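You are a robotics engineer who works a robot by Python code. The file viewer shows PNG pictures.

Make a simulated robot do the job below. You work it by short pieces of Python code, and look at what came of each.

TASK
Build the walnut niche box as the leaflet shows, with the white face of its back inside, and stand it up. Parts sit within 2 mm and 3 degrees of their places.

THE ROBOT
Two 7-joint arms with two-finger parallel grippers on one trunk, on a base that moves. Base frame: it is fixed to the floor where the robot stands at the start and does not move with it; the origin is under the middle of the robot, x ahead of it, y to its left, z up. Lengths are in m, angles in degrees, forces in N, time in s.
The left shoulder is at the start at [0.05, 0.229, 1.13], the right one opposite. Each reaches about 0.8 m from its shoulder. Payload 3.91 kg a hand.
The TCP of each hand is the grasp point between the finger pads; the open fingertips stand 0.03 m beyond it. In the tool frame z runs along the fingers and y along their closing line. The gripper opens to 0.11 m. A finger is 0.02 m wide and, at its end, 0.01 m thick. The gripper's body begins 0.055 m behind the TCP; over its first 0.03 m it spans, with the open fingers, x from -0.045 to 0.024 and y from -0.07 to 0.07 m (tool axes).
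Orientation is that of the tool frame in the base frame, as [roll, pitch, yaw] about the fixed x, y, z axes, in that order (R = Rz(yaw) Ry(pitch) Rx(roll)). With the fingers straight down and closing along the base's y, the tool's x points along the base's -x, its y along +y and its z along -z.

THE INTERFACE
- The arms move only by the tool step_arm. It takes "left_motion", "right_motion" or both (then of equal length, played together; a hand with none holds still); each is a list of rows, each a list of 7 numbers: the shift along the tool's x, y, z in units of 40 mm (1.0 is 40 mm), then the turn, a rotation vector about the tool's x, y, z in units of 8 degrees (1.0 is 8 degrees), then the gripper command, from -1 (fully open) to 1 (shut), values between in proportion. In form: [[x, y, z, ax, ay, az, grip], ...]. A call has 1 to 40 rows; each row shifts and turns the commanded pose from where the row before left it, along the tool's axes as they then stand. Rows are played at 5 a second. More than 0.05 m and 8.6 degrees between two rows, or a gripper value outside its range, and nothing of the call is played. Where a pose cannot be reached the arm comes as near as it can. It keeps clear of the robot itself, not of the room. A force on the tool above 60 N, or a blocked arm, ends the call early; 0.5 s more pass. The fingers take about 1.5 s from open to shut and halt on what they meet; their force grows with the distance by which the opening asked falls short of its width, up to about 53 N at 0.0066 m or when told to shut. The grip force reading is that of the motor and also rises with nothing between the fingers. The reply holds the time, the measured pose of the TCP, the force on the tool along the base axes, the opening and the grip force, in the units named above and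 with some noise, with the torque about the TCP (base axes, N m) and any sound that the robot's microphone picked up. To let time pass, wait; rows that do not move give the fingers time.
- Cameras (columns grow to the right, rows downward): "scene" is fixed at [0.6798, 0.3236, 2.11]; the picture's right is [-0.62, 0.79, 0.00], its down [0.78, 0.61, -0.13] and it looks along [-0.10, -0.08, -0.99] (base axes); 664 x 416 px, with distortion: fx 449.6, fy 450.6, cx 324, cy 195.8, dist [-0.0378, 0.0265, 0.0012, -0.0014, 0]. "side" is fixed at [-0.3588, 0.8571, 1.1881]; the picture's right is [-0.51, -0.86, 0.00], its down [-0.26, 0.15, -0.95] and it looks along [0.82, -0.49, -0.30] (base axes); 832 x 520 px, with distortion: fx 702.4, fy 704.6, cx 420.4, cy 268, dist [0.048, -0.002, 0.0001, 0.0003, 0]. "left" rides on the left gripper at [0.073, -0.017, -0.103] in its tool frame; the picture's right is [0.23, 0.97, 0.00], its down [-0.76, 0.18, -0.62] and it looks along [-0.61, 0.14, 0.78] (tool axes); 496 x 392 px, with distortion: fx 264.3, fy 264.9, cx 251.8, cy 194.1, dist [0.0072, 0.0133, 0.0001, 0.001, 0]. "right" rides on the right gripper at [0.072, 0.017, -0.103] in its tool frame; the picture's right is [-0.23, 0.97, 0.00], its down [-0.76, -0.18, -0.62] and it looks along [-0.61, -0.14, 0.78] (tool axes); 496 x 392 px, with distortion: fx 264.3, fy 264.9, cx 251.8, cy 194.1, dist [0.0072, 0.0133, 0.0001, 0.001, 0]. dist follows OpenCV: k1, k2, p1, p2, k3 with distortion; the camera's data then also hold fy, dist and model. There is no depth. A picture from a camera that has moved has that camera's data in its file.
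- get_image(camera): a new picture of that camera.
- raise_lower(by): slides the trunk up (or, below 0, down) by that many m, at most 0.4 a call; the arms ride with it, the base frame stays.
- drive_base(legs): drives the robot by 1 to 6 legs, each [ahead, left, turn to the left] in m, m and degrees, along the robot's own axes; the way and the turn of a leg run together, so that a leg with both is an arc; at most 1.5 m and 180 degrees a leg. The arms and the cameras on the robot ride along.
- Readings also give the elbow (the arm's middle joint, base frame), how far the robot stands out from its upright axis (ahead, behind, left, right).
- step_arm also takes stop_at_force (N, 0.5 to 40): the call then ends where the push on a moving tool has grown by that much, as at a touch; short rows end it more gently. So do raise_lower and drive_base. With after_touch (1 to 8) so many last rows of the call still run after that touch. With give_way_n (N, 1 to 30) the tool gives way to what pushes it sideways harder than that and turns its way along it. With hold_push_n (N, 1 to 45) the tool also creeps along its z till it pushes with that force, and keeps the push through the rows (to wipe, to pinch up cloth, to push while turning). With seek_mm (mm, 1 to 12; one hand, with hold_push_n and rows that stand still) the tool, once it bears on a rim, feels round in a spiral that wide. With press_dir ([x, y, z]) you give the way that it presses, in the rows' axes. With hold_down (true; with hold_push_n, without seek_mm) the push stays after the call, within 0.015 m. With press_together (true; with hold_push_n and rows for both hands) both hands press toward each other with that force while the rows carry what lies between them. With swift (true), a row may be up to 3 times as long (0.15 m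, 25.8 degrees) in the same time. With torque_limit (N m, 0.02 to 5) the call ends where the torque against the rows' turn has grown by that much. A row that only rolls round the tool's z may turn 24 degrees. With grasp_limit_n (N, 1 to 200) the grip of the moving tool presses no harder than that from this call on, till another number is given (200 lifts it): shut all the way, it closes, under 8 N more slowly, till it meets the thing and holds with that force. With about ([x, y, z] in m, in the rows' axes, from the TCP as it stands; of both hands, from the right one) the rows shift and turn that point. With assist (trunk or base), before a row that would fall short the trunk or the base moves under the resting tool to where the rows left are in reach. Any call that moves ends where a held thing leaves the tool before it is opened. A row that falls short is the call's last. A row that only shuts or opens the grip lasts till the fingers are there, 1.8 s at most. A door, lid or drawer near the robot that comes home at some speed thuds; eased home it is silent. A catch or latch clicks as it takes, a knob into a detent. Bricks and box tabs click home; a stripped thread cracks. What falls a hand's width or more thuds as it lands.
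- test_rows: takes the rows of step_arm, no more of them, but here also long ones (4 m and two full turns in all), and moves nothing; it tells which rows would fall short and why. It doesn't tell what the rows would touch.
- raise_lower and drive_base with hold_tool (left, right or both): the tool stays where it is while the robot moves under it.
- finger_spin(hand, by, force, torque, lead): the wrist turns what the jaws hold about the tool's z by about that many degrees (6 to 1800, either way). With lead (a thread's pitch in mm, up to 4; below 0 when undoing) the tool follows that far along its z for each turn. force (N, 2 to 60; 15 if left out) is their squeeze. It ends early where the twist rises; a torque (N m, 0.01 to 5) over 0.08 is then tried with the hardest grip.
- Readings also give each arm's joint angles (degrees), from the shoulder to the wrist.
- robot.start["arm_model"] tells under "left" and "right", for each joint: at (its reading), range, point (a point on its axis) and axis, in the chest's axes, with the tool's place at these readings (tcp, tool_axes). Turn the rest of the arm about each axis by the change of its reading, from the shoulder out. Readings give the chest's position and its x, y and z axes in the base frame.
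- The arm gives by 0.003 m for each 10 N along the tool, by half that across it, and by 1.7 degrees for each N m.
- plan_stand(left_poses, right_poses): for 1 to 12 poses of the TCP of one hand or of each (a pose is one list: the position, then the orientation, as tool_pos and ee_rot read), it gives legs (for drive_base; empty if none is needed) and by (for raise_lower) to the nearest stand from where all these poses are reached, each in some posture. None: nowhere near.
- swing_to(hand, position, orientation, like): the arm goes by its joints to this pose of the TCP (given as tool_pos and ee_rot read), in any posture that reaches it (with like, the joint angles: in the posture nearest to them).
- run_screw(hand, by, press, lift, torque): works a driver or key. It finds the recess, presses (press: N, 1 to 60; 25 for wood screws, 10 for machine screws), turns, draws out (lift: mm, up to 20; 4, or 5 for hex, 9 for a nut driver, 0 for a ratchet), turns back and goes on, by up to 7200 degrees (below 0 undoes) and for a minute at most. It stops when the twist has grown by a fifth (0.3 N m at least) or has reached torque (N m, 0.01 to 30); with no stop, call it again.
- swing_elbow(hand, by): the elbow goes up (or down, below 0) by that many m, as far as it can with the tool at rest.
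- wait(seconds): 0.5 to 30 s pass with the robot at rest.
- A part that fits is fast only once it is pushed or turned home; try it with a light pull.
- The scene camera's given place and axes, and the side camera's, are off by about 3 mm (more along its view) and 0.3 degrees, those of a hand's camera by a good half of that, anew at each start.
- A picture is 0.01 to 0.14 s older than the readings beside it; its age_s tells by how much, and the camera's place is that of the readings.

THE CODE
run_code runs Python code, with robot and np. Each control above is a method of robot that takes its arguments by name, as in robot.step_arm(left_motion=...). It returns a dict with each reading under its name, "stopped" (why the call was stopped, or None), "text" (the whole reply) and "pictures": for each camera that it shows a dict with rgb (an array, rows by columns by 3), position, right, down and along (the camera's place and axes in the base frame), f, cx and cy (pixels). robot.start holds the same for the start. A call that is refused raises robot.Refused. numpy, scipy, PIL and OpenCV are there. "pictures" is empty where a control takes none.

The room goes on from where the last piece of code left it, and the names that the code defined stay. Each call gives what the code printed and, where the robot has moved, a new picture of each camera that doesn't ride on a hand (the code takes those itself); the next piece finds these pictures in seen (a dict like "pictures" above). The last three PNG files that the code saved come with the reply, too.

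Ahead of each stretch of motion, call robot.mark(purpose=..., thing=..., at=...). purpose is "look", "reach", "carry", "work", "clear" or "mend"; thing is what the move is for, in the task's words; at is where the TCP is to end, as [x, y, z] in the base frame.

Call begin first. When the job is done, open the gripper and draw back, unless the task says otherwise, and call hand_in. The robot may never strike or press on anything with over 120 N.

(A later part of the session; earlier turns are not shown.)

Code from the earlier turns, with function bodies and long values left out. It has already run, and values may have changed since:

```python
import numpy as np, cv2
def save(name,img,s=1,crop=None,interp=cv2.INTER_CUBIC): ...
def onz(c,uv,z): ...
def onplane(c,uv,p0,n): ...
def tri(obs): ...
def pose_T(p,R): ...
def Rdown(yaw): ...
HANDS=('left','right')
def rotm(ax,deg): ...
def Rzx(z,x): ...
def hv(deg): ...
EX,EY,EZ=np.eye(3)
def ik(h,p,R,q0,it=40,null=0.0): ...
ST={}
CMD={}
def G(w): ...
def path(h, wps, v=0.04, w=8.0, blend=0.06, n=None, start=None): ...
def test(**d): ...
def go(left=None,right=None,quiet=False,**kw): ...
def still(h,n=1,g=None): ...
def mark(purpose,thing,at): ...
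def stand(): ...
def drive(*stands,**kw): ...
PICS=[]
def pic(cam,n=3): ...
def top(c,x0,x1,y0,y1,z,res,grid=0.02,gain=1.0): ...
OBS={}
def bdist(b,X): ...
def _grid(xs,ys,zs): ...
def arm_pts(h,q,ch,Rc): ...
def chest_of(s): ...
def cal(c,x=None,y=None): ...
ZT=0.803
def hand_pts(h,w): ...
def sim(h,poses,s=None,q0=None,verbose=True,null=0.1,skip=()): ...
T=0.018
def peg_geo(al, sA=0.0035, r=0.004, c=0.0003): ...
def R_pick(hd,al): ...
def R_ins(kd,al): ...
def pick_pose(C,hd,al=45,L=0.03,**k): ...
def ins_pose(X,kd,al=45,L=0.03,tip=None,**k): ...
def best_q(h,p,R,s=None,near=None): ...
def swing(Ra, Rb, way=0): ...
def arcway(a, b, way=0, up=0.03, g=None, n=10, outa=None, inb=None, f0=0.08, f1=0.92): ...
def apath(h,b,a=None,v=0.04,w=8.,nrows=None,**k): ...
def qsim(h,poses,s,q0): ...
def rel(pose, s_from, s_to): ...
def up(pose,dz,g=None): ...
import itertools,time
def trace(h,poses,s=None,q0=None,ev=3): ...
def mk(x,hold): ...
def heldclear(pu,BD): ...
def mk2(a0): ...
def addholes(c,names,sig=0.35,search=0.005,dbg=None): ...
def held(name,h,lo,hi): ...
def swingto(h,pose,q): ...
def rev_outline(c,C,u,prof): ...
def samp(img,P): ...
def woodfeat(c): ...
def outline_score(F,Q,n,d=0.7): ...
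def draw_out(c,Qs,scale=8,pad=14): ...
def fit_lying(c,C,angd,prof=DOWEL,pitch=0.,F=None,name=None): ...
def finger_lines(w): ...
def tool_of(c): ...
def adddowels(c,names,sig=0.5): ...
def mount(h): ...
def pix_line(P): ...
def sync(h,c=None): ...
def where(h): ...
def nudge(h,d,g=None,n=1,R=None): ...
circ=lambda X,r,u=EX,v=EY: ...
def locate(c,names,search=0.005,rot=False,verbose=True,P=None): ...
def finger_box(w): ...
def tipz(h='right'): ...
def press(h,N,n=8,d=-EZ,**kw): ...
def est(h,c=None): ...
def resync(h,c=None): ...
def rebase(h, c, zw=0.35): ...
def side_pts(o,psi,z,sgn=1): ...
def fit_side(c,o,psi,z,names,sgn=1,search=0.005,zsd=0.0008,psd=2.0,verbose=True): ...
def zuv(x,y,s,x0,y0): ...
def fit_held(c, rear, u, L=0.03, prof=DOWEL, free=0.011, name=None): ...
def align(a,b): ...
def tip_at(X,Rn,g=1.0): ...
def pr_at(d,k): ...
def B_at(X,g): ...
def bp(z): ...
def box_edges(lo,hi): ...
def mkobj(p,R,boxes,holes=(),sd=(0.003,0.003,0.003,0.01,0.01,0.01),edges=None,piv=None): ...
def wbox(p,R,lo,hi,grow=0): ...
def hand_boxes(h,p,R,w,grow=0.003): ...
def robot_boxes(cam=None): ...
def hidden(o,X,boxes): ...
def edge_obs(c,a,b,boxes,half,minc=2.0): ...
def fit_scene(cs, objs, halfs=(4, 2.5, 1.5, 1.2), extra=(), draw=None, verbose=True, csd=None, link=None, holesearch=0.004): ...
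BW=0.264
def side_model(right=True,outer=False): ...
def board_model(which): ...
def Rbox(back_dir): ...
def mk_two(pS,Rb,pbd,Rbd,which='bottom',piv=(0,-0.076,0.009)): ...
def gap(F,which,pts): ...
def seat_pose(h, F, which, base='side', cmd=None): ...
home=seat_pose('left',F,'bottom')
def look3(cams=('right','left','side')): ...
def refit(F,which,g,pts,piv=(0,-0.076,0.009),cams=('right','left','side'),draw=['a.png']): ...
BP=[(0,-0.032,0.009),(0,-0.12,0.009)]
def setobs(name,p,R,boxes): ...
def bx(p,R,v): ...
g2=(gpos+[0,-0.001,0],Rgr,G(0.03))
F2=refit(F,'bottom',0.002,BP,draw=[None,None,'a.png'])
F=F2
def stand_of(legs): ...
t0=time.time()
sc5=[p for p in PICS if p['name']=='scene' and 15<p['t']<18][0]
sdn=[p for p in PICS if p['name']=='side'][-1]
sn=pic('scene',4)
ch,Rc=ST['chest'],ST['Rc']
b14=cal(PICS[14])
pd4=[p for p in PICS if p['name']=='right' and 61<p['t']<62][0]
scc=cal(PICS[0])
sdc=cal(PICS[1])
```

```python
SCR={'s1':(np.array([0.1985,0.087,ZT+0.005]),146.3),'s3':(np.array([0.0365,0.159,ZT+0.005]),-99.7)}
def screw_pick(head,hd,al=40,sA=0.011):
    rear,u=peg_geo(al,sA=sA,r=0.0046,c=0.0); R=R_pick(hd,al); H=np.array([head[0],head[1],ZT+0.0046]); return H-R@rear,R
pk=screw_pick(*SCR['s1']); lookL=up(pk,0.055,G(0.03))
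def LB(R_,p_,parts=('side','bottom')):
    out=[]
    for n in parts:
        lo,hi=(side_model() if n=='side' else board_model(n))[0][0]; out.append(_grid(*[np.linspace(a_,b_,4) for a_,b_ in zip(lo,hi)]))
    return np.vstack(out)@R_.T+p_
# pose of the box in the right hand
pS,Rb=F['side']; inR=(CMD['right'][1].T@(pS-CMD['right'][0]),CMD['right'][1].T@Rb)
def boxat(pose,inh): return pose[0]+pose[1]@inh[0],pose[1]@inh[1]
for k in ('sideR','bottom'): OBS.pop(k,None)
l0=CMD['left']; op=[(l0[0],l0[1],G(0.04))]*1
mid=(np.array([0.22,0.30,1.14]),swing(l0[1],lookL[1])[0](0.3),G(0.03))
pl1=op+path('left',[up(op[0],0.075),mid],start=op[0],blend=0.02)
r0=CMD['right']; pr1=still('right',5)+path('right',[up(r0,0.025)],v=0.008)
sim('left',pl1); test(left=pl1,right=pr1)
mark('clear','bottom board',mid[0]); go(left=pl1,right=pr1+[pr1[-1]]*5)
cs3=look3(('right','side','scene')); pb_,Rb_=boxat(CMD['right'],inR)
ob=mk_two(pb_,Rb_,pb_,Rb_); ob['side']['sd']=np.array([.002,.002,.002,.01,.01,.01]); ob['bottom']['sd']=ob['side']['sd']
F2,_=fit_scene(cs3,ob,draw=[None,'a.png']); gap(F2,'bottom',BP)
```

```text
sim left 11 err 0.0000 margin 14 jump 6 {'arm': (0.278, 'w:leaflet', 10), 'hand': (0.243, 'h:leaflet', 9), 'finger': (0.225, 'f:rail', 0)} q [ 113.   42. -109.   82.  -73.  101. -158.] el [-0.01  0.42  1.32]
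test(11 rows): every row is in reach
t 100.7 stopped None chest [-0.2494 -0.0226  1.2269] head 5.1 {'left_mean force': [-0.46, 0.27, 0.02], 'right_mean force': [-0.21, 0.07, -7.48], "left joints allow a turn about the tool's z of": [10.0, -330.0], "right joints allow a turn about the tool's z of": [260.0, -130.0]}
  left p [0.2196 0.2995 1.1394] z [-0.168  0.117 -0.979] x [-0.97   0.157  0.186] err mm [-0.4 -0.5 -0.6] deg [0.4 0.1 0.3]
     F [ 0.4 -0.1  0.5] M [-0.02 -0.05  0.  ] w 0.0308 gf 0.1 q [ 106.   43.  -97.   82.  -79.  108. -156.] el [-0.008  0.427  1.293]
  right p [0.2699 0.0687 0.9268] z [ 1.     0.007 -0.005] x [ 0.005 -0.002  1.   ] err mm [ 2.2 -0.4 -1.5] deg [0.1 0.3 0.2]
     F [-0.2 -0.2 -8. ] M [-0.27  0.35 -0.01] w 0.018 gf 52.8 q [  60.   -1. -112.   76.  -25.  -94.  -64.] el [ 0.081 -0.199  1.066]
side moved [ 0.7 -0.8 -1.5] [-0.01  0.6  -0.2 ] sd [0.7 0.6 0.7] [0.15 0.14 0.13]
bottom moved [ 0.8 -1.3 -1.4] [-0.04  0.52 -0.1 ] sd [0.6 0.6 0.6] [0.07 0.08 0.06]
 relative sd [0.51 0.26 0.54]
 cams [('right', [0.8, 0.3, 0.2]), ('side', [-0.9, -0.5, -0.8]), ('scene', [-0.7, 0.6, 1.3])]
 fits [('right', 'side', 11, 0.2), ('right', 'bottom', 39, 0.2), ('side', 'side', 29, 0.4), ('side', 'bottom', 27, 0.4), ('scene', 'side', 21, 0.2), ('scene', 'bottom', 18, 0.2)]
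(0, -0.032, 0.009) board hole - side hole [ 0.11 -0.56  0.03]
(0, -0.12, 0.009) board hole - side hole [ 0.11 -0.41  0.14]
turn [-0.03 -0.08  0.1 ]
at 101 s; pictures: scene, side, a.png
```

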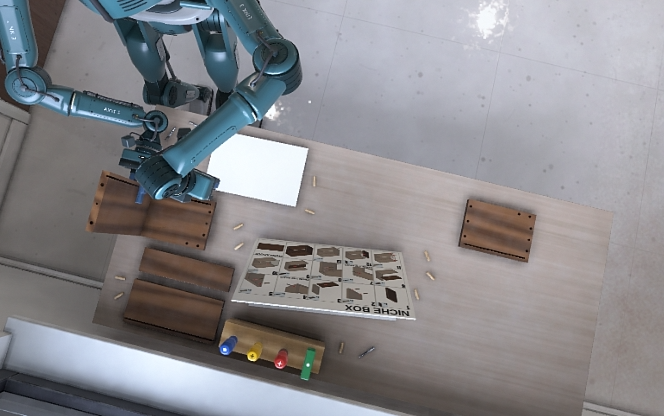

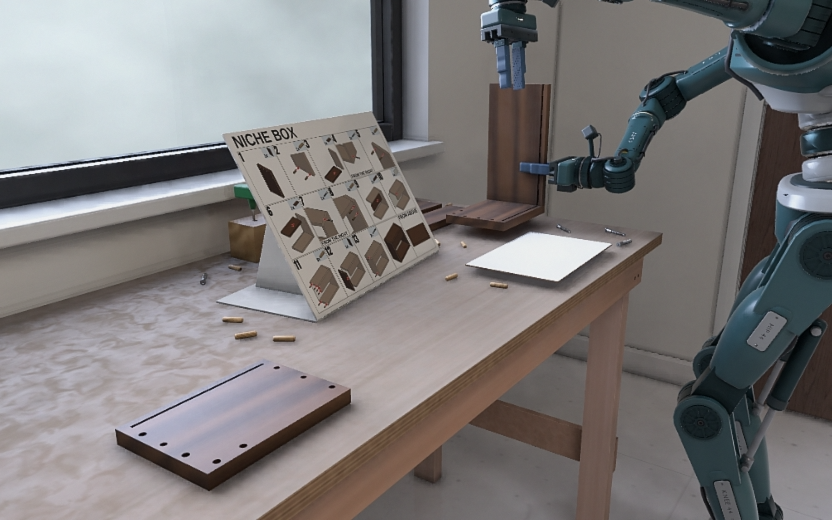

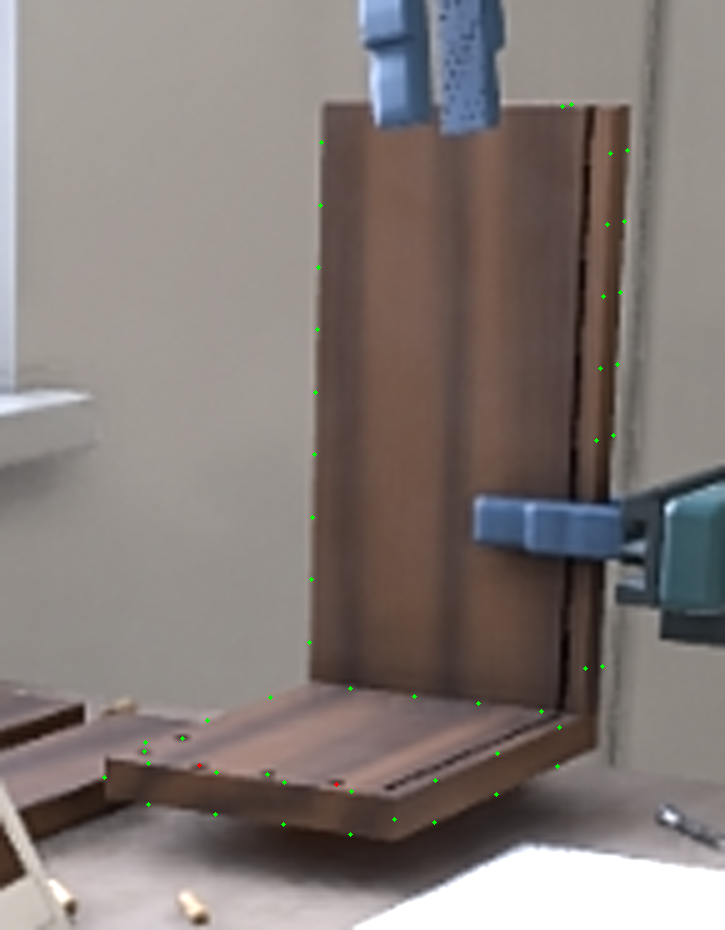

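```python
r0=CMD['right']; ax=r0[1][:,2]
def flipway(r0,pend,deg,n=12,zs=None,yaw=0):
    out=[]
    for t in np.linspace(0,1,n+1)[1:]:
        p=r0[0]+t*(np.asarray(pend)-r0[0]); out.append((p,rotm(EZ,yaw*t)@r0[1]@rotm(EZ,deg*t),1.0))
    return out
pr=path('right',flipway(r0,[0.27,-0.18,1.03],180),w=7)
sim('right',pr); test(right=pr)
print('L clearance',min((round(float(bdist(b,LB(*boxat(p_,inR)[::-1])).min()),3),n,i) for i,p_ in enumerate(pr) for n,b in OBS.items()))
print('to left hand',min(np.linalg.norm(LB(*boxat(p_,inR)[::-1])-CMD['left'][0],axis=1).min() for p_ in pr))
sK=(-0.207,0.53,-55,1.23)
for nm,al in (('s1',40),('s1',30),('s3',40)):
    pk=screw_pick(*SCR[nm],al=al); lookL=up(pk,0.055,G(0.03))
    for way in (0,1):
        pl=apath('left',lookL,way=way,outa=[0,0,0],inb=[0,0,0.05])+path('left',[pk],start=lookL); print(nm,al,way); q,e,m,_=sim('left',pl)
```

```text
sim right 27 err 0.0000 margin 22 jump 6 {'arm': (0.08, 'f:table', 0), 'hand': (0.084, 'h:table', 0), 'finger': (0.118, 'f:table', 0)} q [  8.  34. -35. 122. -45. -53.  71.] el [-0.11 -0.4   0.97]
test(27 rows): every row is in reach
L clearance (0.027, 'table', 0)
to left hand 0.14160248726711452
s1 40 0
 sim left 13 err 0.0530 margin 2 jump 14 {'arm': (0.084, 'w:table', 12), 'hand': (0.043, 'h:table', 12), 'finger': (0.0, 'f:table', 12)} q [  66.  -13. -106.   21.  -90.  105. -170.] el [0.06 0.14 1.1 ]
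s1 40 1
 sim left 47 err 0.0706 margin 2 jump 13 {'arm': (0.083, 'w:table', 46), 'hand': (0.043, 'h:table', 46), 'finger': (0.0, 'f:table', 46)} q [  71.  -18. -145.   17.  -50.   99.  170.] el [0.06 0.13 1.12]
s1 30 0
 sim left 13 err 0.0000 margin 4 jump 11 {'arm': (0.098, 'w:table', 12), 'hand': (0.056, 'h:table', 12), 'finger': (0.0, 'f:table', 12)} q [  71.    1. -105.   49.  -89.   96. -168.] el [0.07 0.22 1.12]
s1 30 1
 sim left 47 err 0.1319 margin 2 jump 13 {'arm': (0.111, 'w:table', 46), 'hand': (0.056, 'h:table', 46), 'finger': (0.0, 'f:table', 46)} q [  87.  -11. -145.   50.  -42.   76.  170.] el [0.09 0.17 1.2 ]
s3 40 0
 sim left 17 err 0.0000 margin 14 jump 10 {'arm': (0.064, 'w:back', 16), 'hand': (0.024, 'h:back', 16), 'finger': (0.0, 'f:table', 16)} q [ 55.  61. -99. 111. -78.  40. -75.] el [-0.11  0.48  1.13]
s3 40 1
 sim left 39 err 0.7882 margin 2 jump 172 {'arm': (0.064, 'w:back', 38), 'hand': (0.024, 'h:back', 38), 'finger': (0.0, 'f:table', 38)} q [ 22.  57. -57. 110. -91.  58. -73.] el [-0.16  0.47  1.06]
at 101 s; pictures: scene, side
```

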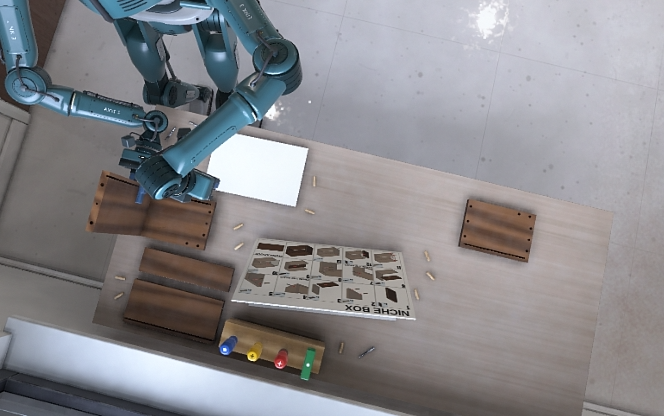

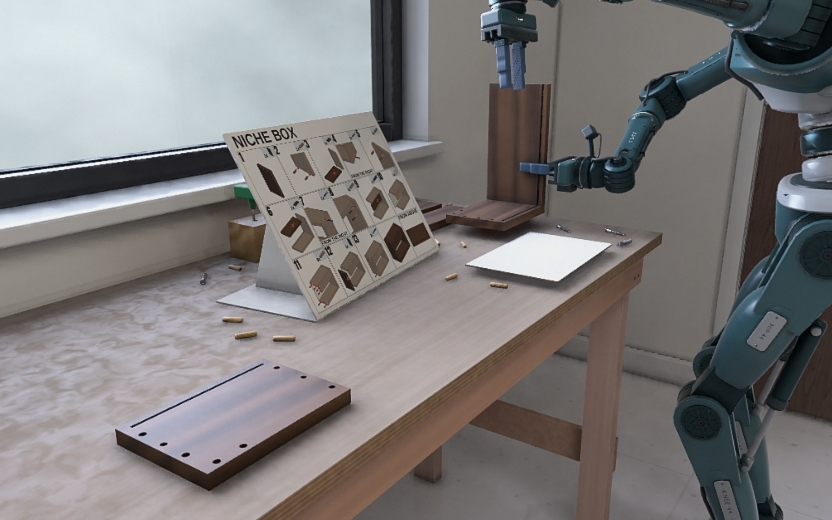

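```python
AL=28
pk=screw_pick(*SCR['s1'],al=AL); lookL=up(pk,0.055,G(0.03))
pl=still('left',19)+apath('left',lookL,way=0,outa=[0,0,-0.03],inb=[0,0,0.05])
def mutual(pl,pr,inh,parts=('side','bottom')):
    n=max(len(pl),len(pr)); pl=pl+[pl[-1]]*(n-len(pl)); pr=pr+[pr[-1]]*(n-len(pr)); q=ST['left']['q']; ch,Rc=chest_of(None); w=9
    for a_,b_ in zip(pl,pr):
        q,_=ik('left',Rc.T@(a_[0]-ch),Rc.T@a_[1],q,null=0.1); ua,fa,wr=arm_pts('left',q,ch,Rc); Fg,B=hand_pts('left',0.03); pb,Rb_=boxat(b_,inh)
        for nm in parts:
            bb=wbox(pb,Rb_,*(side_model() if nm=='side' else board_model(nm))[0][0])
            w=min(w,bdist(bb,np.vstack([fa,wr])).min()-0.05,bdist(bb,np.vstack([Fg,B])@a_[1].T+a_[0]).min())
    return w
print(mutual(pl,pr,inR)); sim('left',pl); ok=test(left=pl+path('left',[pk],start=lookL),right=pr)
if ok:
    mark('work','right side with bottom board',pr[-1][0]); go(left=pl+[pl[-1]]*2,right=pr)
    c=pic('left'); save('a.png',c['rgb'],2.5); save('b.png',top(cal(c),0.145,0.21,0.07,0.125,ZT+0.0045,0.00007,grid=0.005,gain=1.2))
```

```text
0.10329825346673904
 sim left 29 err 0.0000 margin 10 jump 11 {'arm': (0.156, 'w:table', 28), 'hand': (0.114, 'h:table', 28), 'finger': (0.055, 'f:table', 28)} q [  77.    7. -104.   62.  -86.   98. -162.] el [0.08 0.25 1.15]
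test(32 rows): every row is in reach
t 107.8 stopped None chest [-0.2496 -0.0216  1.2314] head 5.1 {'left_mean force': [0.03, -0.21, -0.08], 'right_mean force': [-0.01, -0.05, -7.6], "left joints allow a turn about the tool's z of": [0.0, -340.0], "right joints allow a turn about the tool's z of": [150.0, -310.0]}
  left p [0.1956 0.0894 0.8851] z [-0.393  0.263 -0.881] x [-0.736  0.485  0.473] err mm [ 1.9 -0.8 -1.3] deg [0.3 0.1 0.2]
     F [ 0.7  0.  -0.4] M [-0.01 -0.   -0.03] w 0.0308 gf 0.1 q [  78.    5. -106.   60.  -84.   96. -163.] el [0.084 0.247 1.159]
  right p [ 0.2708 -0.1797  1.0294] z [ 1.     0.004 -0.003] x [-0.003 -0.002 -1.   ] err mm [ 0.8  0.3 -0.6] deg [-0.1  0.2 -0. ]
     F [-0.2  0.2 -6.8] M [ 0.26  0.35 -0.04] w 0.018 gf 52.7 q [ 34.  50. -68. 121. -42. -70.  93.] el [-0.035 -0.458  1.058]
at 108 s; pictures: scene, side, a.png, b.png
```

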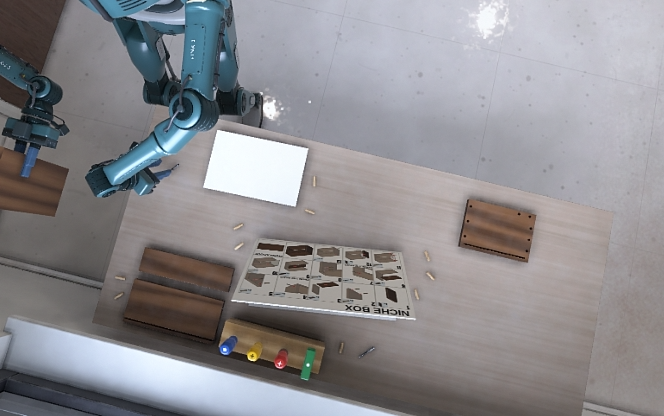

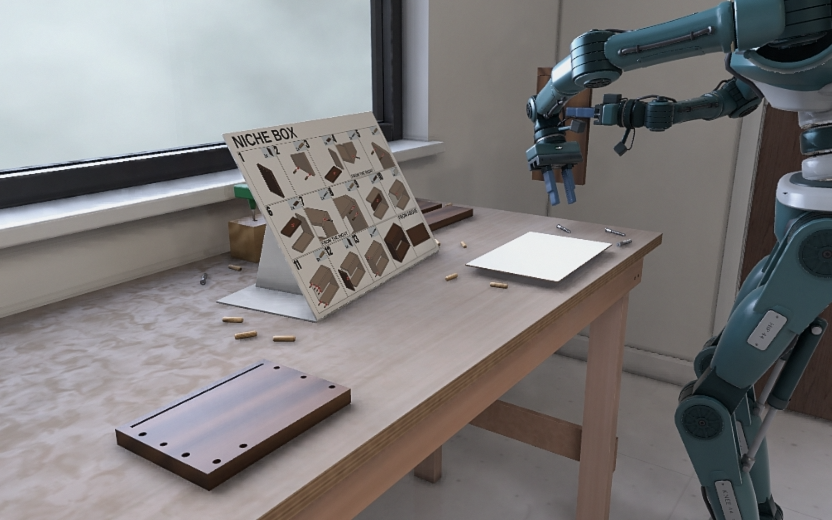

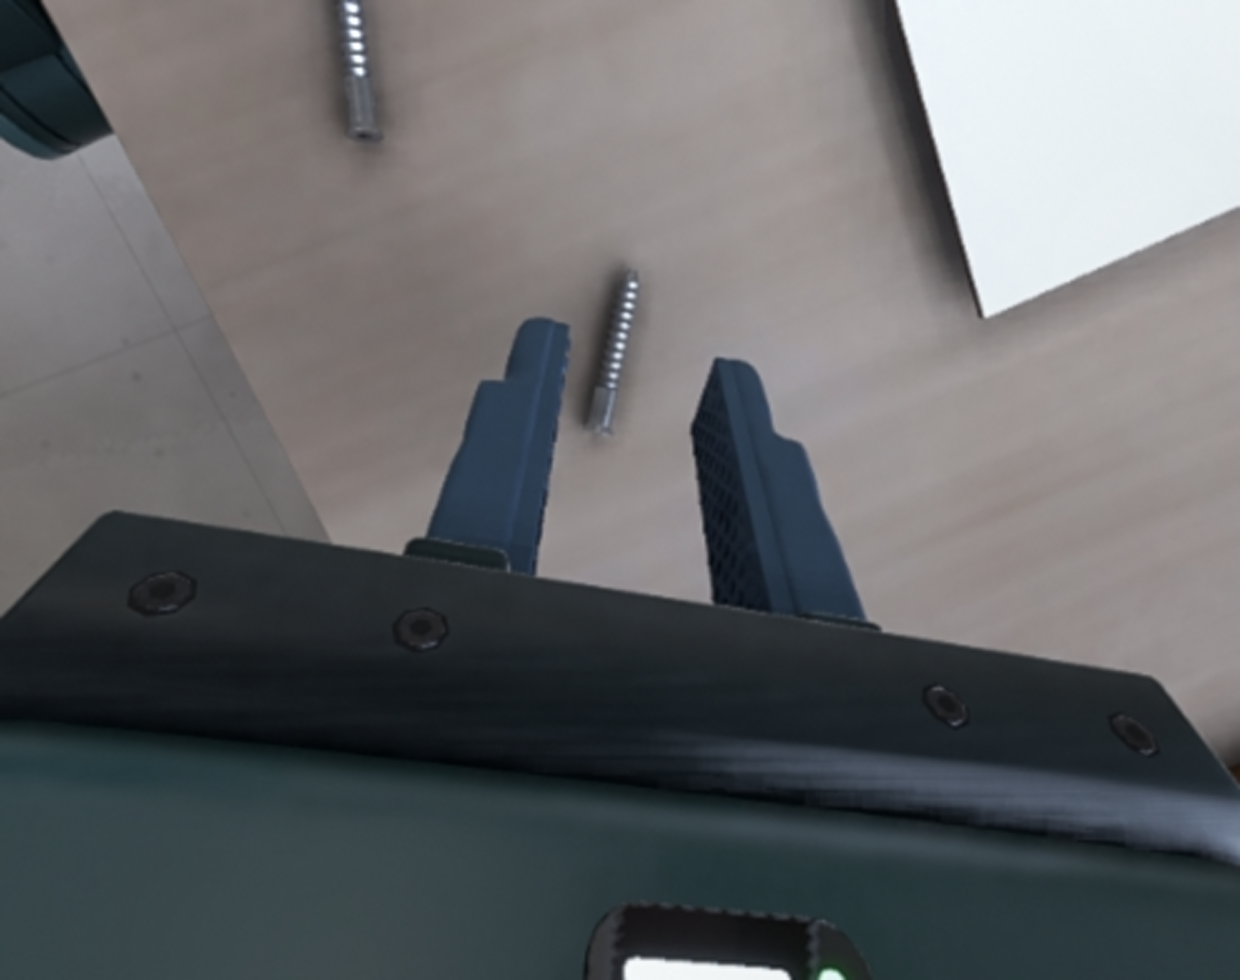

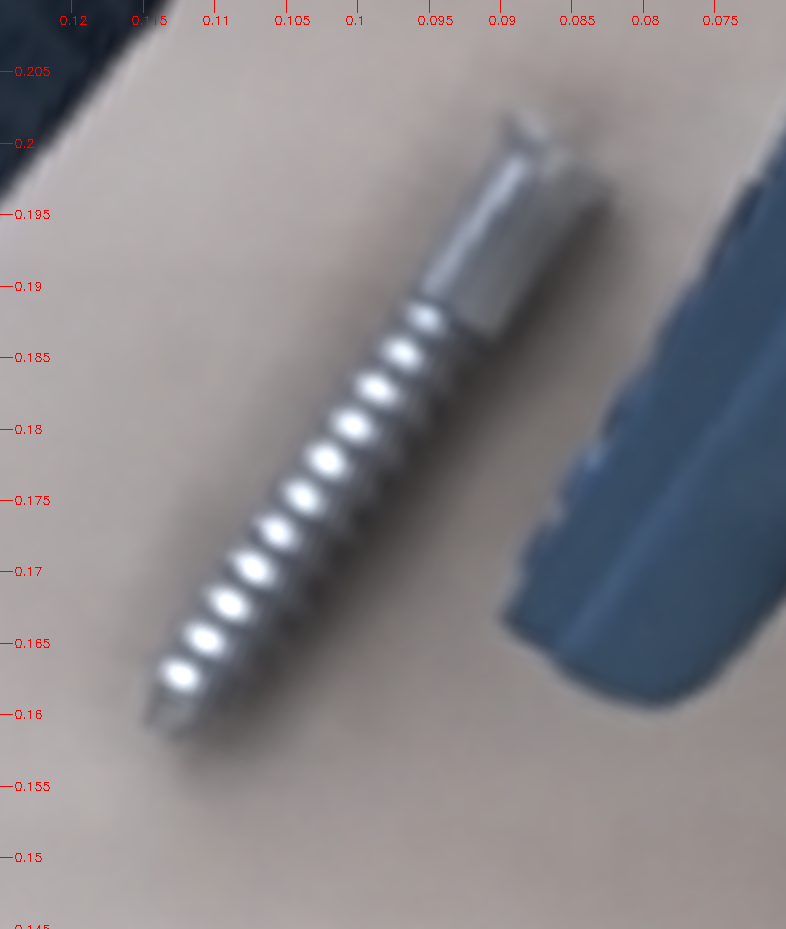

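```python
rebase('left',c)
sA=0.008; pk=screw_pick([0.1995,0.0858],145.3,al=AL,sA=sA)
pl=path('left',[up(pk,0.012,G(0.022)),up(pk,0.0,G(0.018))],v=0.018,blend=0.01)
mark('reach','screw',pk[0]); go(left=pl+[pl[-1]]*2)
c=pic('left'); p,R=tool_of(c); rear,u=peg_geo(AL,sA=sA,r=0.0046,c=0.); print('wanted head',p+R@rear)
save('b.png',top(cal(c),0.145,0.21,0.07,0.125,ZT+0.0045,0.00007,grid=0.005,gain=1.3))
```

```text
t 109.8 stopped None chest [-0.2496 -0.0217  1.2314] head 5.0 {'left_mean force': [0.46, 0.02, 1.51], 'right_mean force': [-0.03, -0.07, -7.11], "left joints allow a turn about the tool's z of": [0.0, -340.0]}
  left p [0.195  0.087  0.8319] z [-0.387  0.273 -0.88 ] x [-0.725  0.5    0.474] err mm [-2.2 -0.4  0.5] deg [ 0.4  0.1 -0. ]
     F [-0.1 -0.9  1. ] M [-0.08  0.02  0.02] w 0.0182 gf 0.2 q [  72.    1. -108.   51.  -87.   92. -168.] el [0.071 0.223 1.128]
wanted head [0.1976 0.0845 0.8044]
at 110 s; pictures: scene, side, b.png
```

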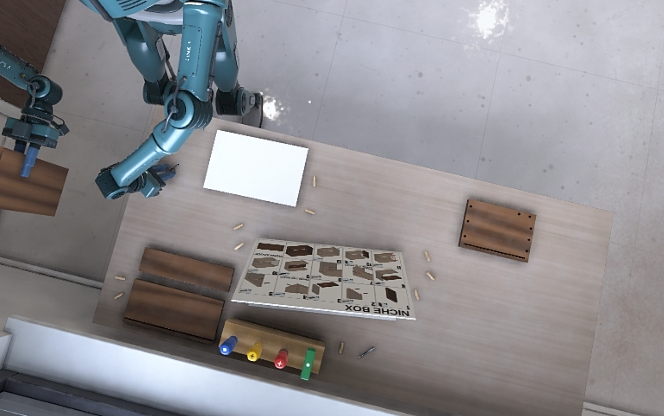

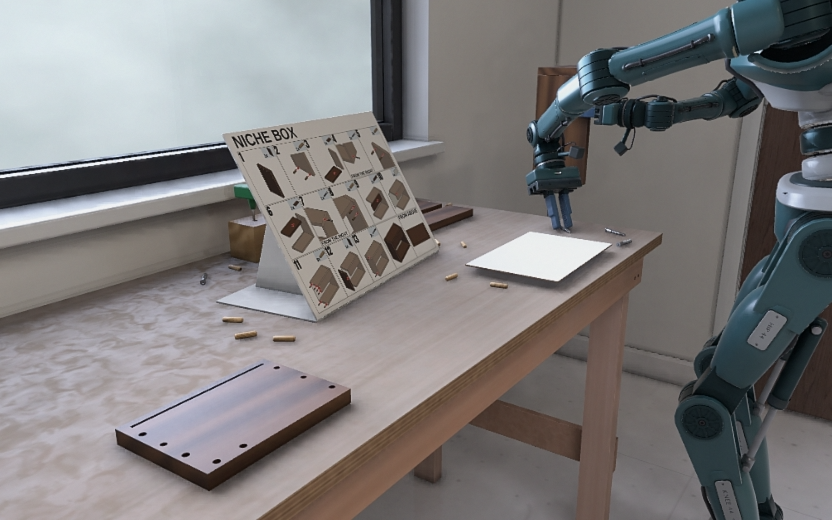

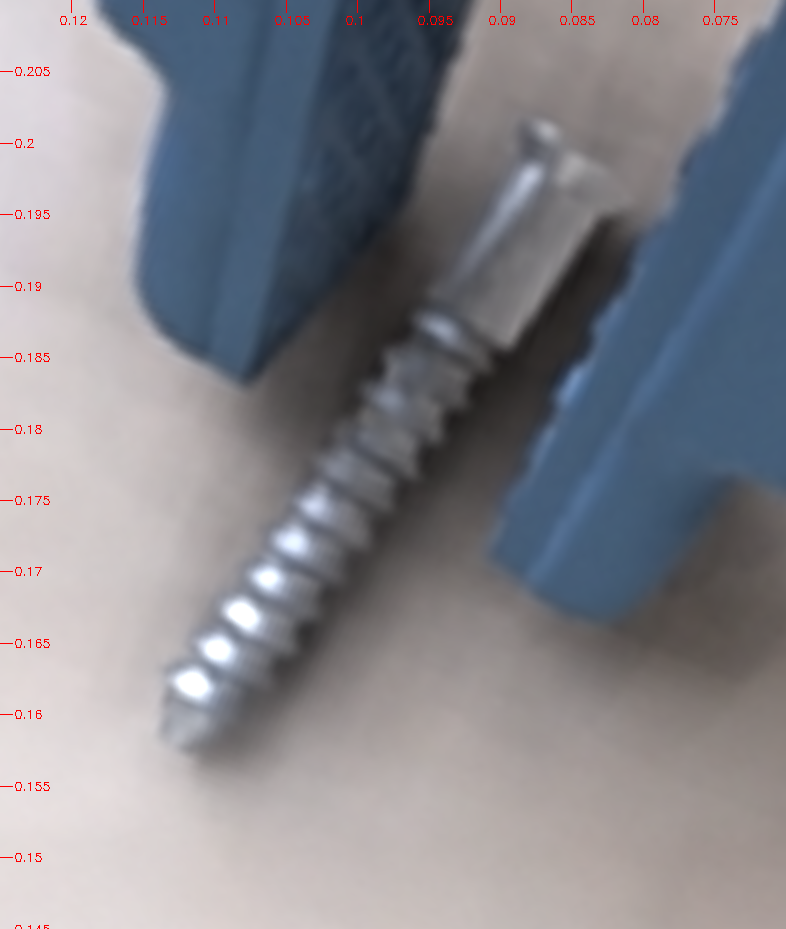

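```python
go(left=still('left',2,1.0))
cScr=pic('left')
sK=(-0.207,0.53,-55,1.231)
def inv_pose(Ps,psr,inh,hole=(T,-0.076,0.009),roll=1):
    # hand pose that stands the inverted assembly on the table with its screw hole over Ps
    Rb_=np.array([EZ,-hv(psr),np.cross(EZ,-hv(psr))]).T; pb=np.array([Ps[0],Ps[1],ZT+BW+T])-Rb_@np.array(hole)
    R=Rb_@inh[1].T; return (pb-R@inh[0],R,1.0),(pb,Rb_)
Ps=np.array([0.30,0.235]); setR,(pI,RI)=inv_pose(Ps,-25,inR); print(setR[0])
liftL=up(CMD['left'],0.12,1.0); q,_,_,_=sim('left',path('left',[liftL]))
l1_=rel(liftL,None,sK); r1_=rel(CMD['right'],None,sK); print(l1_[0],r1_[0])
pr=apath('right',setR,r1_,outa=[0.08,0,0],inb=[0,0,0.06]); qr,_,_,_=sim('right',pr,sK)
print('L clearance',min((round(float(bdist(b,LB(*boxat(p_,inR)[::-1])).min()),3),n,i) for i,p_ in enumerate(pr[:-2]) for n,b in OBS.items()))
setobs('sideR',pI,RI,side_model()[0]); setobs('bottom',pI,RI,board_model('bottom')[0])
Hs=bx(pI,RI,(T,-0.076,0.009)); tipS=rear+0.05*u
for kd in (-90,-70,-50):
    Ri=R_ins(kd,AL); pre=(Hs+[0,0,0.015]-Ri@tipS,Ri,1.0)
    pl=apath('left',pre,l1_,outa=[0,0.0,0.12],inb=[-0.03,0.06,0.05]); print(kd); q2,_,_,_=sim('left',pl,sK,q)
KEY=np.array([0.593,0.618,0.935])
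for xd in (-EY,EY,-EX,EX):
    Rk=Rzx(-EZ,xd); kp=(KEY+[0,0,0.0],Rk,G(0.087))
    pl=path('left',[(np.array([0.33,0.45,1.2]),swing(Ri,Rk)[0](0.5),G(0.087)),(np.array([0.52,0.60,1.13]),Rk),up(kp,0.06),kp],start=pre); print(xd); q3,_,_,_=sim('left',pl,sK,q2)
    pl=path('left',[up(kp,0.08),(np.array([0.54,0.60,1.15]),),(np.array([0.45,0.5,1.22]),),(Hs+[0,0,0.17],)],start=kp); sim('left',pl,sK,q3)
```

```text
t 110.8 stopped None chest [-0.2496 -0.0217  1.2314] head 5.1 {'left_mean force': [0.15, -1.23, 0.82], 'right_mean force': [-0.01, -0.06, -7.49], "left joints allow a turn about the tool's z of": [0.0, -340.0]}
  left p [0.1955 0.088  0.8316] z [-0.387  0.273 -0.88 ] x [-0.725  0.5    0.474] err mm [-1.8  0.6  0.2] deg [ 0.4  0.1 -0. ]
     F [-0.5 -0.6  1.5] M [-0.01  0.    0.02] w 0.0054 gf 53.0 q [  72.    1. -108.   51.  -87.   92. -168.] el [0.071 0.223 1.128]
[0.2542 0.2578 0.9789]
 sim left 4 err 0.0000 margin 5 jump 6 {'arm': (0.121, 'w:table', 0), 'hand': (0.079, 'h:table', 0), 'finger': (0.02, 'f:table', 0)} q [  85.    7. -105.   66.  -79.  100. -161.] el [0.09 0.26 1.2 ]
[0.1106 0.197  0.9513] [-0.0848  0.0006  1.03  ]
 sim right 13 err 0.0000 margin 15 jump 7 {'arm': (0.11, 'w:back', 12), 'hand': (0.065, 'h:back', 12), 'finger': (0.149, 'f:back', 12)} q [ 40.  -8. -80.  73. -53. -47.  91.] el [-0.2   0.23  1.  ]
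L clearance (0.011, 'back', 10)
-90
 sim left 14 err 0.0016 margin 2 jump 19 {'arm': (0.008, 'w:sideR', 0), 'hand': (-0.009, 'h:sideR', 2), 'finger': (0.011, 'f:sideR', 7)} q [ 124.   77. -128.  118.  -94.   21. -170.] el [0.3  0.73 1.27]
-70
 sim left 14 err 0.0000 margin 12 jump 9 {'arm': (0.009, 'w:sideR', 0), 'hand': (-0.007, 'h:sideR', 1), 'finger': (0.011, 'f:sideR', 6)} q [  95.   75.  -95.  128. -139.   45. -120.] el [0.31 0.71 1.24]
-50
 sim left 15 err 0.0000 margin 10 jump 10 {'arm': (0.009, 'w:sideR', 0), 'hand': (-0.006, 'h:sideR', 1), 'finger': (0.013, 'f:sideR', 7)} q [ 109.   62. -111.  131. -149.   70.  -91.] el [0.32 0.65 1.28]
[-0. -1. -0.]
 sim left 26 err 0.0000 margin 9 jump 9 {'arm': (0.038, 'w:drivers', 25), 'hand': (0.025, 'h:drivers', 25), 'finger': (0.003, 'f:sill', 25)} q [ 69.  71. -84.  35. -83.  77. -72.] el [0.31 0.69 1.19]
 sim left 19 err 0.0000 margin 7 jump 17 {'arm': (0.053, 'f:leaflet', 0), 'hand': (0.03, 'h:drivers', 0), 'finger': (0.009, 'f:sill', 0)} q [ 129.   32. -119.   68.  -58.   97.   -5.] el [0.26 0.53 1.4 ]
[0. 1. 0.]
 sim left 18 err 0.3514 margin 2 jump 24 {'arm': (0.035, 'f:leaflet', 17), 'hand': (0.008, 'h:drivers', 17), 'finger': (0.003, 'f:sill', 17)} q [  62.   72.  -70.   38.  -90.   79. -170.] el [0.31 0.7  1.18]
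 sim left 19 err 0.3473 margin 2 jump 16 {'arm': (0.049, 'f:leaflet', 0), 'hand': (0.012, 'h:drivers', 0), 'finger': (0.009, 'f:sill', 0)} q [ 108.   35.  -80.   68.  -83.  113. -170.] el [0.29 0.51 1.32]
[-1. -0. -0.]
 sim left 18 err 0.0000 margin 9 jump 12 {'arm': (0.038, 'w:drivers', 17), 'hand': (0.002, 'h:drivers', 17), 'finger': (-0.006, 'f:drivers', 15)} q [  69.   71.  -82.   35.  -84.   77. -162.] el [0.31 0.69 1.19]
 sim left 19 err 0.0000 margin 7 jump 18 {'arm': (0.052, 'f:leaflet', 0), 'hand': (0.009, 'h:drivers', 0), 'finger': (-0.007, 'f:drivers', 1)} q [ 129.   32. -119.   68.  -58.   97.  -95.] el [0.26 0.53 1.39]
[1. 0. 0.]
 sim left 25 err 0.7438 margin 2 jump 45 {'arm': (0.036, 'f:leaflet', 24), 'hand': (0.002, 'h:drivers', 24), 'finger': (-0.007, 'f:drivers', 22)} q [  60.   72.  -68.   40.  -90.   79. -170.] el [0.3  0.7  1.18]
 sim left 19 err 0.7403 margin 2 jump 18 {'arm': (0.049, 'f:leaflet', 0), 'hand': (0.009, 'h:drivers', 0), 'finger': (-0.007, 'f:drivers', 1)} q [ 103.   31.  -71.   60.  -85.  113. -170.] el [0.28 0.49 1.3 ]
at 111 s; pictures: scene, side
```

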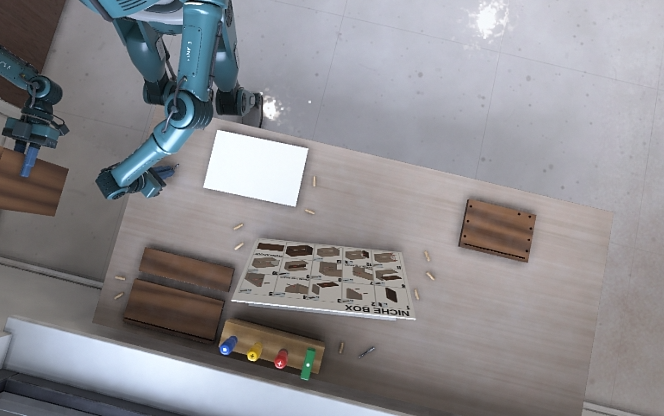

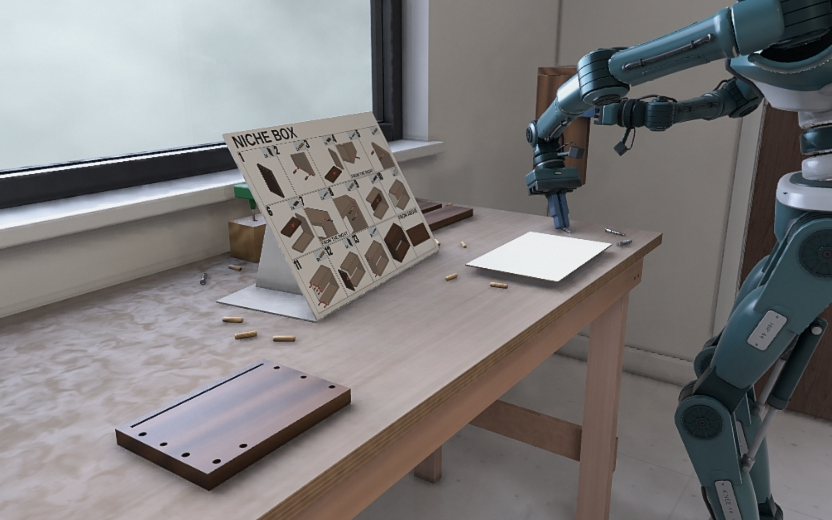

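```python
kd=-70; Ri=R_ins(kd,AL); preS=(Hs+[0,0,0.015]-Ri@tipS,Ri,1.0)
wait_=(preS[0]+[-0.01,0.025,0.05],Ri,1.0); wnow=rel(wait_,sK,None); print(wnow[0])
for k in ('sideR','bottom'): OBS.pop(k,None)
pl=apath('left',wnow,outa=[0,0,0.12],inb=[0,-0.02,-0.08],f0=0.12); sim('left',pl); ok=test(left=pl)
if ok:
    mark('carry','screw',wnow[0]); go(left=pl)
    mark('carry','screw',wait_[0]); drive(sK[:3])
```

```text
[0.2062 0.2788 1.1947]
 sim left 15 err 0.0000 margin 5 jump 12 {'arm': (0.119, 'w:table', 0), 'hand': (0.077, 'h:table', 0), 'finger': (0.019, 'f:table', 0)} q [ 100.   79.  -89.  132. -126.   51. -127.] el [-0.17  0.52  1.25]
test(15 rows): every row is in reach
t 114.3 stopped None chest [-0.2496 -0.0215  1.2315] head 5.1 {"left joints allow a turn about the tool's z of": [40.0, -300.0]}
  left p [0.2049 0.2796 1.1963] z [ 0.869 -0.151 -0.471] x [-0.463  0.087 -0.882] err mm [-1.3  0.8  1.6] deg [ 0.3  0.  -0.1]
     F [ 0.3 -0.   1.2] M [ 0.03 -0.   -0.01] w 0.0054 gf 53.2 q [ 101.   79.  -90.  132. -126.   51. -128.] el [-0.172  0.516  1.246]
t 123.3 stopped stopped in leg 1: the robot was blocked (the scanner: something stands in the base's way); the commanded pose is now the measured one chest [-0.2233  0.4966  1.2314] head -51.9 {'stops so far': 1, 'stopped in leg 1': "the robot was blocked (the scanner: something stands in the base's way); the commanded pose is now the measured one"}
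  left p [0.2763 0.2796 1.1944] z [ 0.347 -0.808 -0.476] x [-0.181  0.44  -0.88 ] err mm [-0.9  0.9 -0.2] deg [ 0.4 -0.2 -0.1]
     F [-0.1  0.3  0.3] M [-0.02  0.01 -0.01] w 0.0054 gf 52.7 q [ 101.   79.  -90.  132. -126.   51. -128.] el [0.272 0.726 1.245]
  right p [-0.0702 -0.027   1.0289] z [ 0.549 -0.836 -0.003] x [-0.003  0.001 -1.   ] err mm [ 2.2 -1.7 -0.9] deg [ 0.1  0.2 -0. ]
     F [ 0.   0.  -7.5] M [ 0.44 -0.04 -0.02] w 0.018 gf 54.1 q [ 34.  50. -68. 121. -42. -70.  93.] el [-0.471  0.074  1.059]
at 123 s; pictures: scene, side
```

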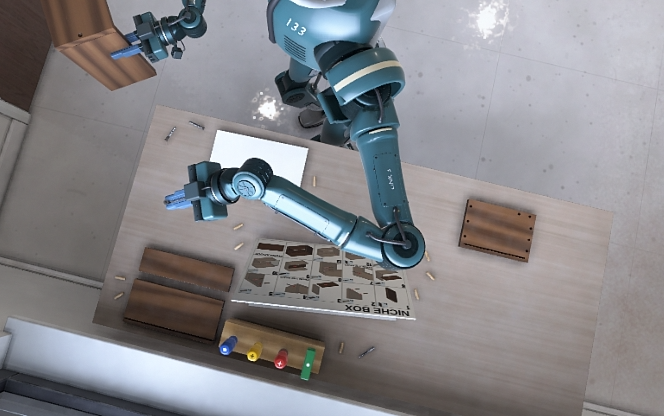

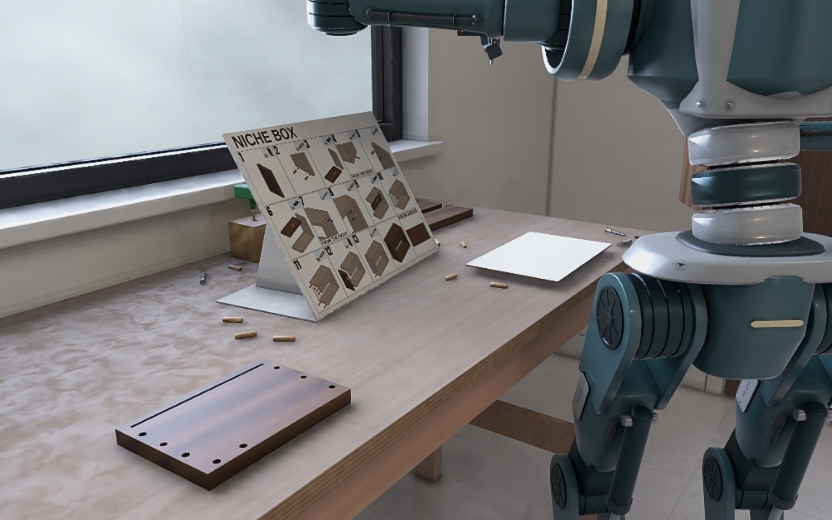

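```python
print(ST['raw']['text'][-900:])
sdn2=pic('side',4); save('a.png',sdn2['rgb']*1.5,3.5,(520,180,832,520))
def robcam(c,ch,Rc):
    c=cal(c); d=dict(c); o=ch*[1,1,0]; d['position']=Rc.T@(c['position']-o)
    for k in ('right','down','along'): d[k]=Rc.T@c[k]
    return d
c1_=robcam(sdn,np.array([-0.257,-0.023,1.2326]),rotm(EZ,5.1)); c2_=robcam(sdn2,ST['chest'],ST['Rc'])
for nm,a_,b_ in (('hip',(828,253),(609,318)),('knee',(703,422),(559,487))):
    X,e=tri([(c1_,a_),(c2_,b_)]); print(nm,X,e,ST['Rc']@X+ST['chest']*[1,1,0])
```

```text
wrist_torque: [-0.02, 0.0, -0.01]
left_grip_width: 0.0054
left_grip_force: 52.7
left_joint angles: [101.4, 79.3, -89.9, 132.3, -125.6, 51.2, -127.8]
left_elbow: [0.5835, 0.4231, 1.2453]
right_tool_pos: [0.5899, -0.4035, 1.0289]
right_ee_rot: [-141.0, 89.8, -172.8]
right_force: [0.0, 0.0, -7.5]
right_wrist_torque: [0.42, 0.15, -0.02]
right_grip_width: 0.018
right_grip_force: 54.1
right_joint angles: [34.3, 49.6, -68.3, 121.0, -41.6, -70.2, 92.7]
right_elbow: [0.1832, -0.4803, 1.0594]
trunk travel left (down, up): [-0.451, 0.052]
robot x, y, heading: [0.2345, 0.0085, -26.8]
stands out: [0.537, 0.295, 0.591, 0.52]
chest position: [0.2308, 0.0071, 1.2314]
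chest axes: [[0.8912, -0.4537, -0.0007], [0.4537, 0.8912, 0.0003], [0.0005, -0.0006, 1.0]]
stops so far: 1
stopped in leg 1: the robot was blocked (the scanner: something stands in the base's way); the commanded pose is now the measured one
hip [-0.0492  0.1746  0.841 ] [array([0.2, 1.3]), array([ 0.4, -1.6])] [-0.1162  0.6425  0.8411]
knee [0.1079 0.1795 0.4707] [array([0.4, 1.2]), array([ 0.4, -1.4])] [-0.0154  0.5222  0.4707]
at 123 s; pictures: a.png
```

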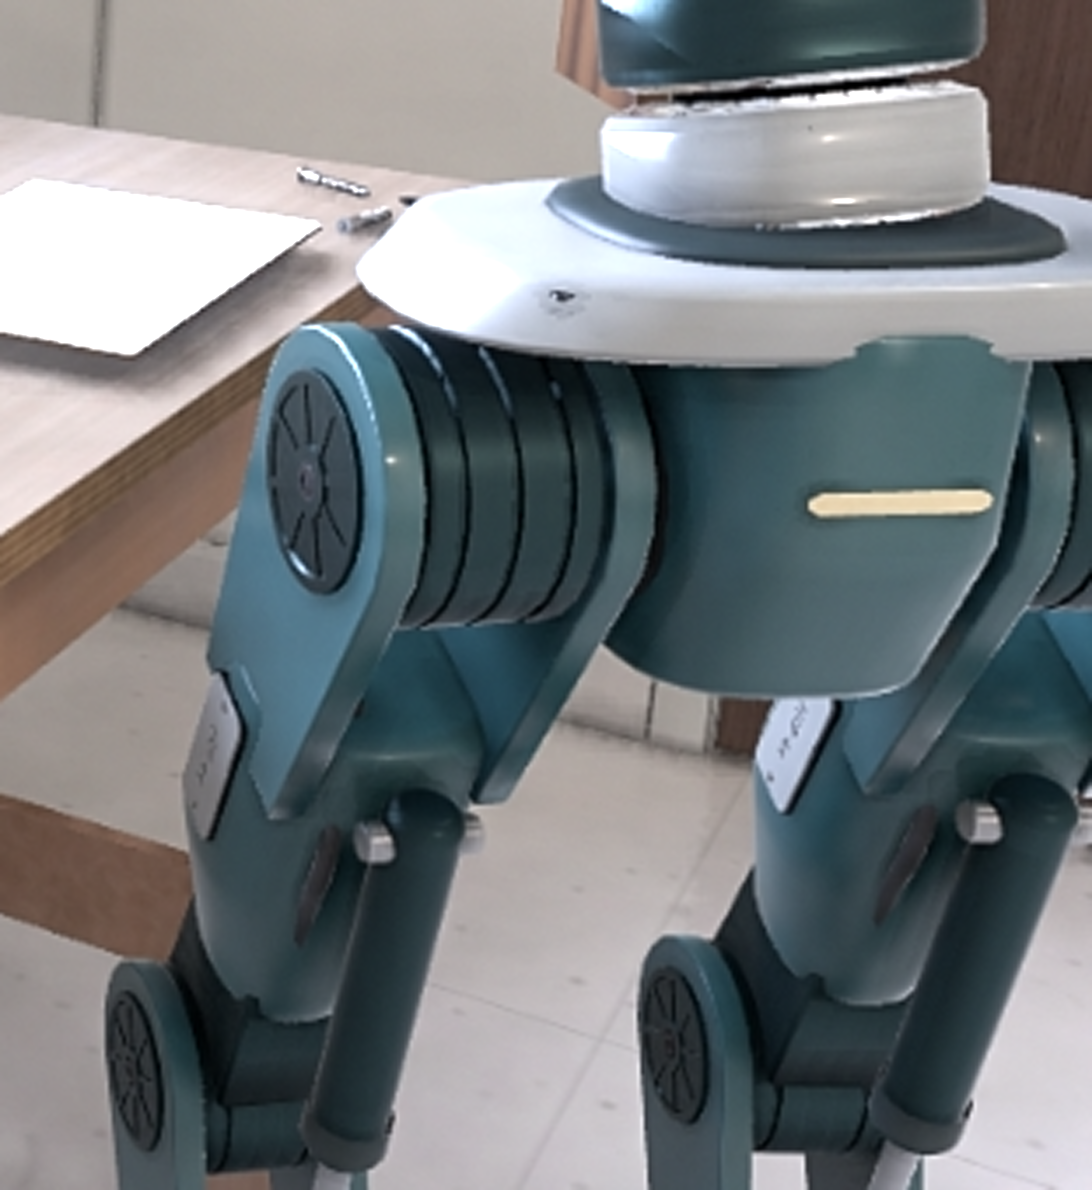

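```python
for h in HANDS: CMD[h]=(est(h),ST[h]['R'],CMD[h][2])
sK=(-0.228,0.60,-78,1.231)
Ps=np.array([0.15,0.115]); setR,(pI,RI)=inv_pose(Ps,-45,inR); print(setR[0])
l1_=rel(CMD['left'],None,sK); r1_=rel(CMD['right'],None,sK); print(l1_[0],r1_[0])
pr=apath('right',setR,r1_,outa=[0.1,-0.02,0],inb=[0,0,0.06]); qr,_,_,_=sim('right',pr,sK)
print('L clearance',min((round(float(bdist(b,LB(*boxat(p_,inR)[::-1])).min()),3),n,i) for i,p_ in enumerate(pr[:-3]) for n,b in OBS.items()))
setobs('sideR',pI,RI,side_model()[0]); setobs('bottom',pI,RI,board_model('bottom')[0])
Hs=bx(pI,RI,(T,-0.076,0.009))
Ri=R_ins(-100,AL); pre=(Hs+[0,0,0.015]-Ri@tipS,Ri,1.0)
q2,_,_,_=sim('left',path('left',[pre],start=l1_),sK)
Rk=Rzx(-EZ,-EY); kp=(KEY+[0,0,0.005],Rk,G(0.087))
pl=path('left',[(np.array([0.27,0.33,1.2]),swing(Ri,Rk)[0](0.4),G(0.087)),(np.array([0.52,0.60,1.13]),Rk),up(kp,0.06),kp],start=pre); q3,_,_,_=sim('left',pl,sK,q2)
pl=path('left',[up(kp,0.08),(np.array([0.54,0.58,1.16]),),(np.array([0.42,0.42,1.24]),),(Hs+[0,0,0.17],)],start=kp); sim('left',pl,sK,q3)
for k in ('sideR','bottom'): OBS.pop(k,None)
```

```text
[0.1148 0.1521 0.9789]
[0.1255 0.1845 1.1948] [-0.3225  0.0639  1.0289]
 sim right 13 err 0.0000 margin 11 jump 8 {'arm': (0.111, 'w:back', 12), 'hand': (0.065, 'h:back', 12), 'finger': (0.149, 'f:back', 12)} q [ 44. -12. -82.  65. -53. -42.  97.] el [-0.32  0.31  1.02]
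L clearance (0.038, 'table', 9)
 sim left 3 err 0.0000 margin 15 jump 9 {'arm': (0.117, 'w:sideR', 2), 'hand': (0.076, 'h:sideR', 2), 'finger': (0.039, 'f:sideR', 2)} q [  94.   78.  -93.  120. -122.   34. -142.] el [0.32 0.58 1.24]
 sim left 29 err 0.7683 margin 2 jump 155 {'arm': (0.042, 'w:drivers', 28), 'hand': (0.029, 'h:drivers', 28), 'finger': (0.006, 'f:sill', 28)} q [ 50.  93. -94.  34. -51.  69. -79.] el [0.31 0.66 1.23]
 sim left 23 err 0.0151 margin 2 jump 18 {'arm': (0.058, 'w:drivers', 0), 'hand': (0.032, 'h:drivers', 0), 'finger': (0.009, 'f:sill', 0)} q [-64. 145.  84.  61. -75. 108.  16.] el [0.21 0.4  1.35]
at 123 s; pictures: none, as the robot has not moved
```

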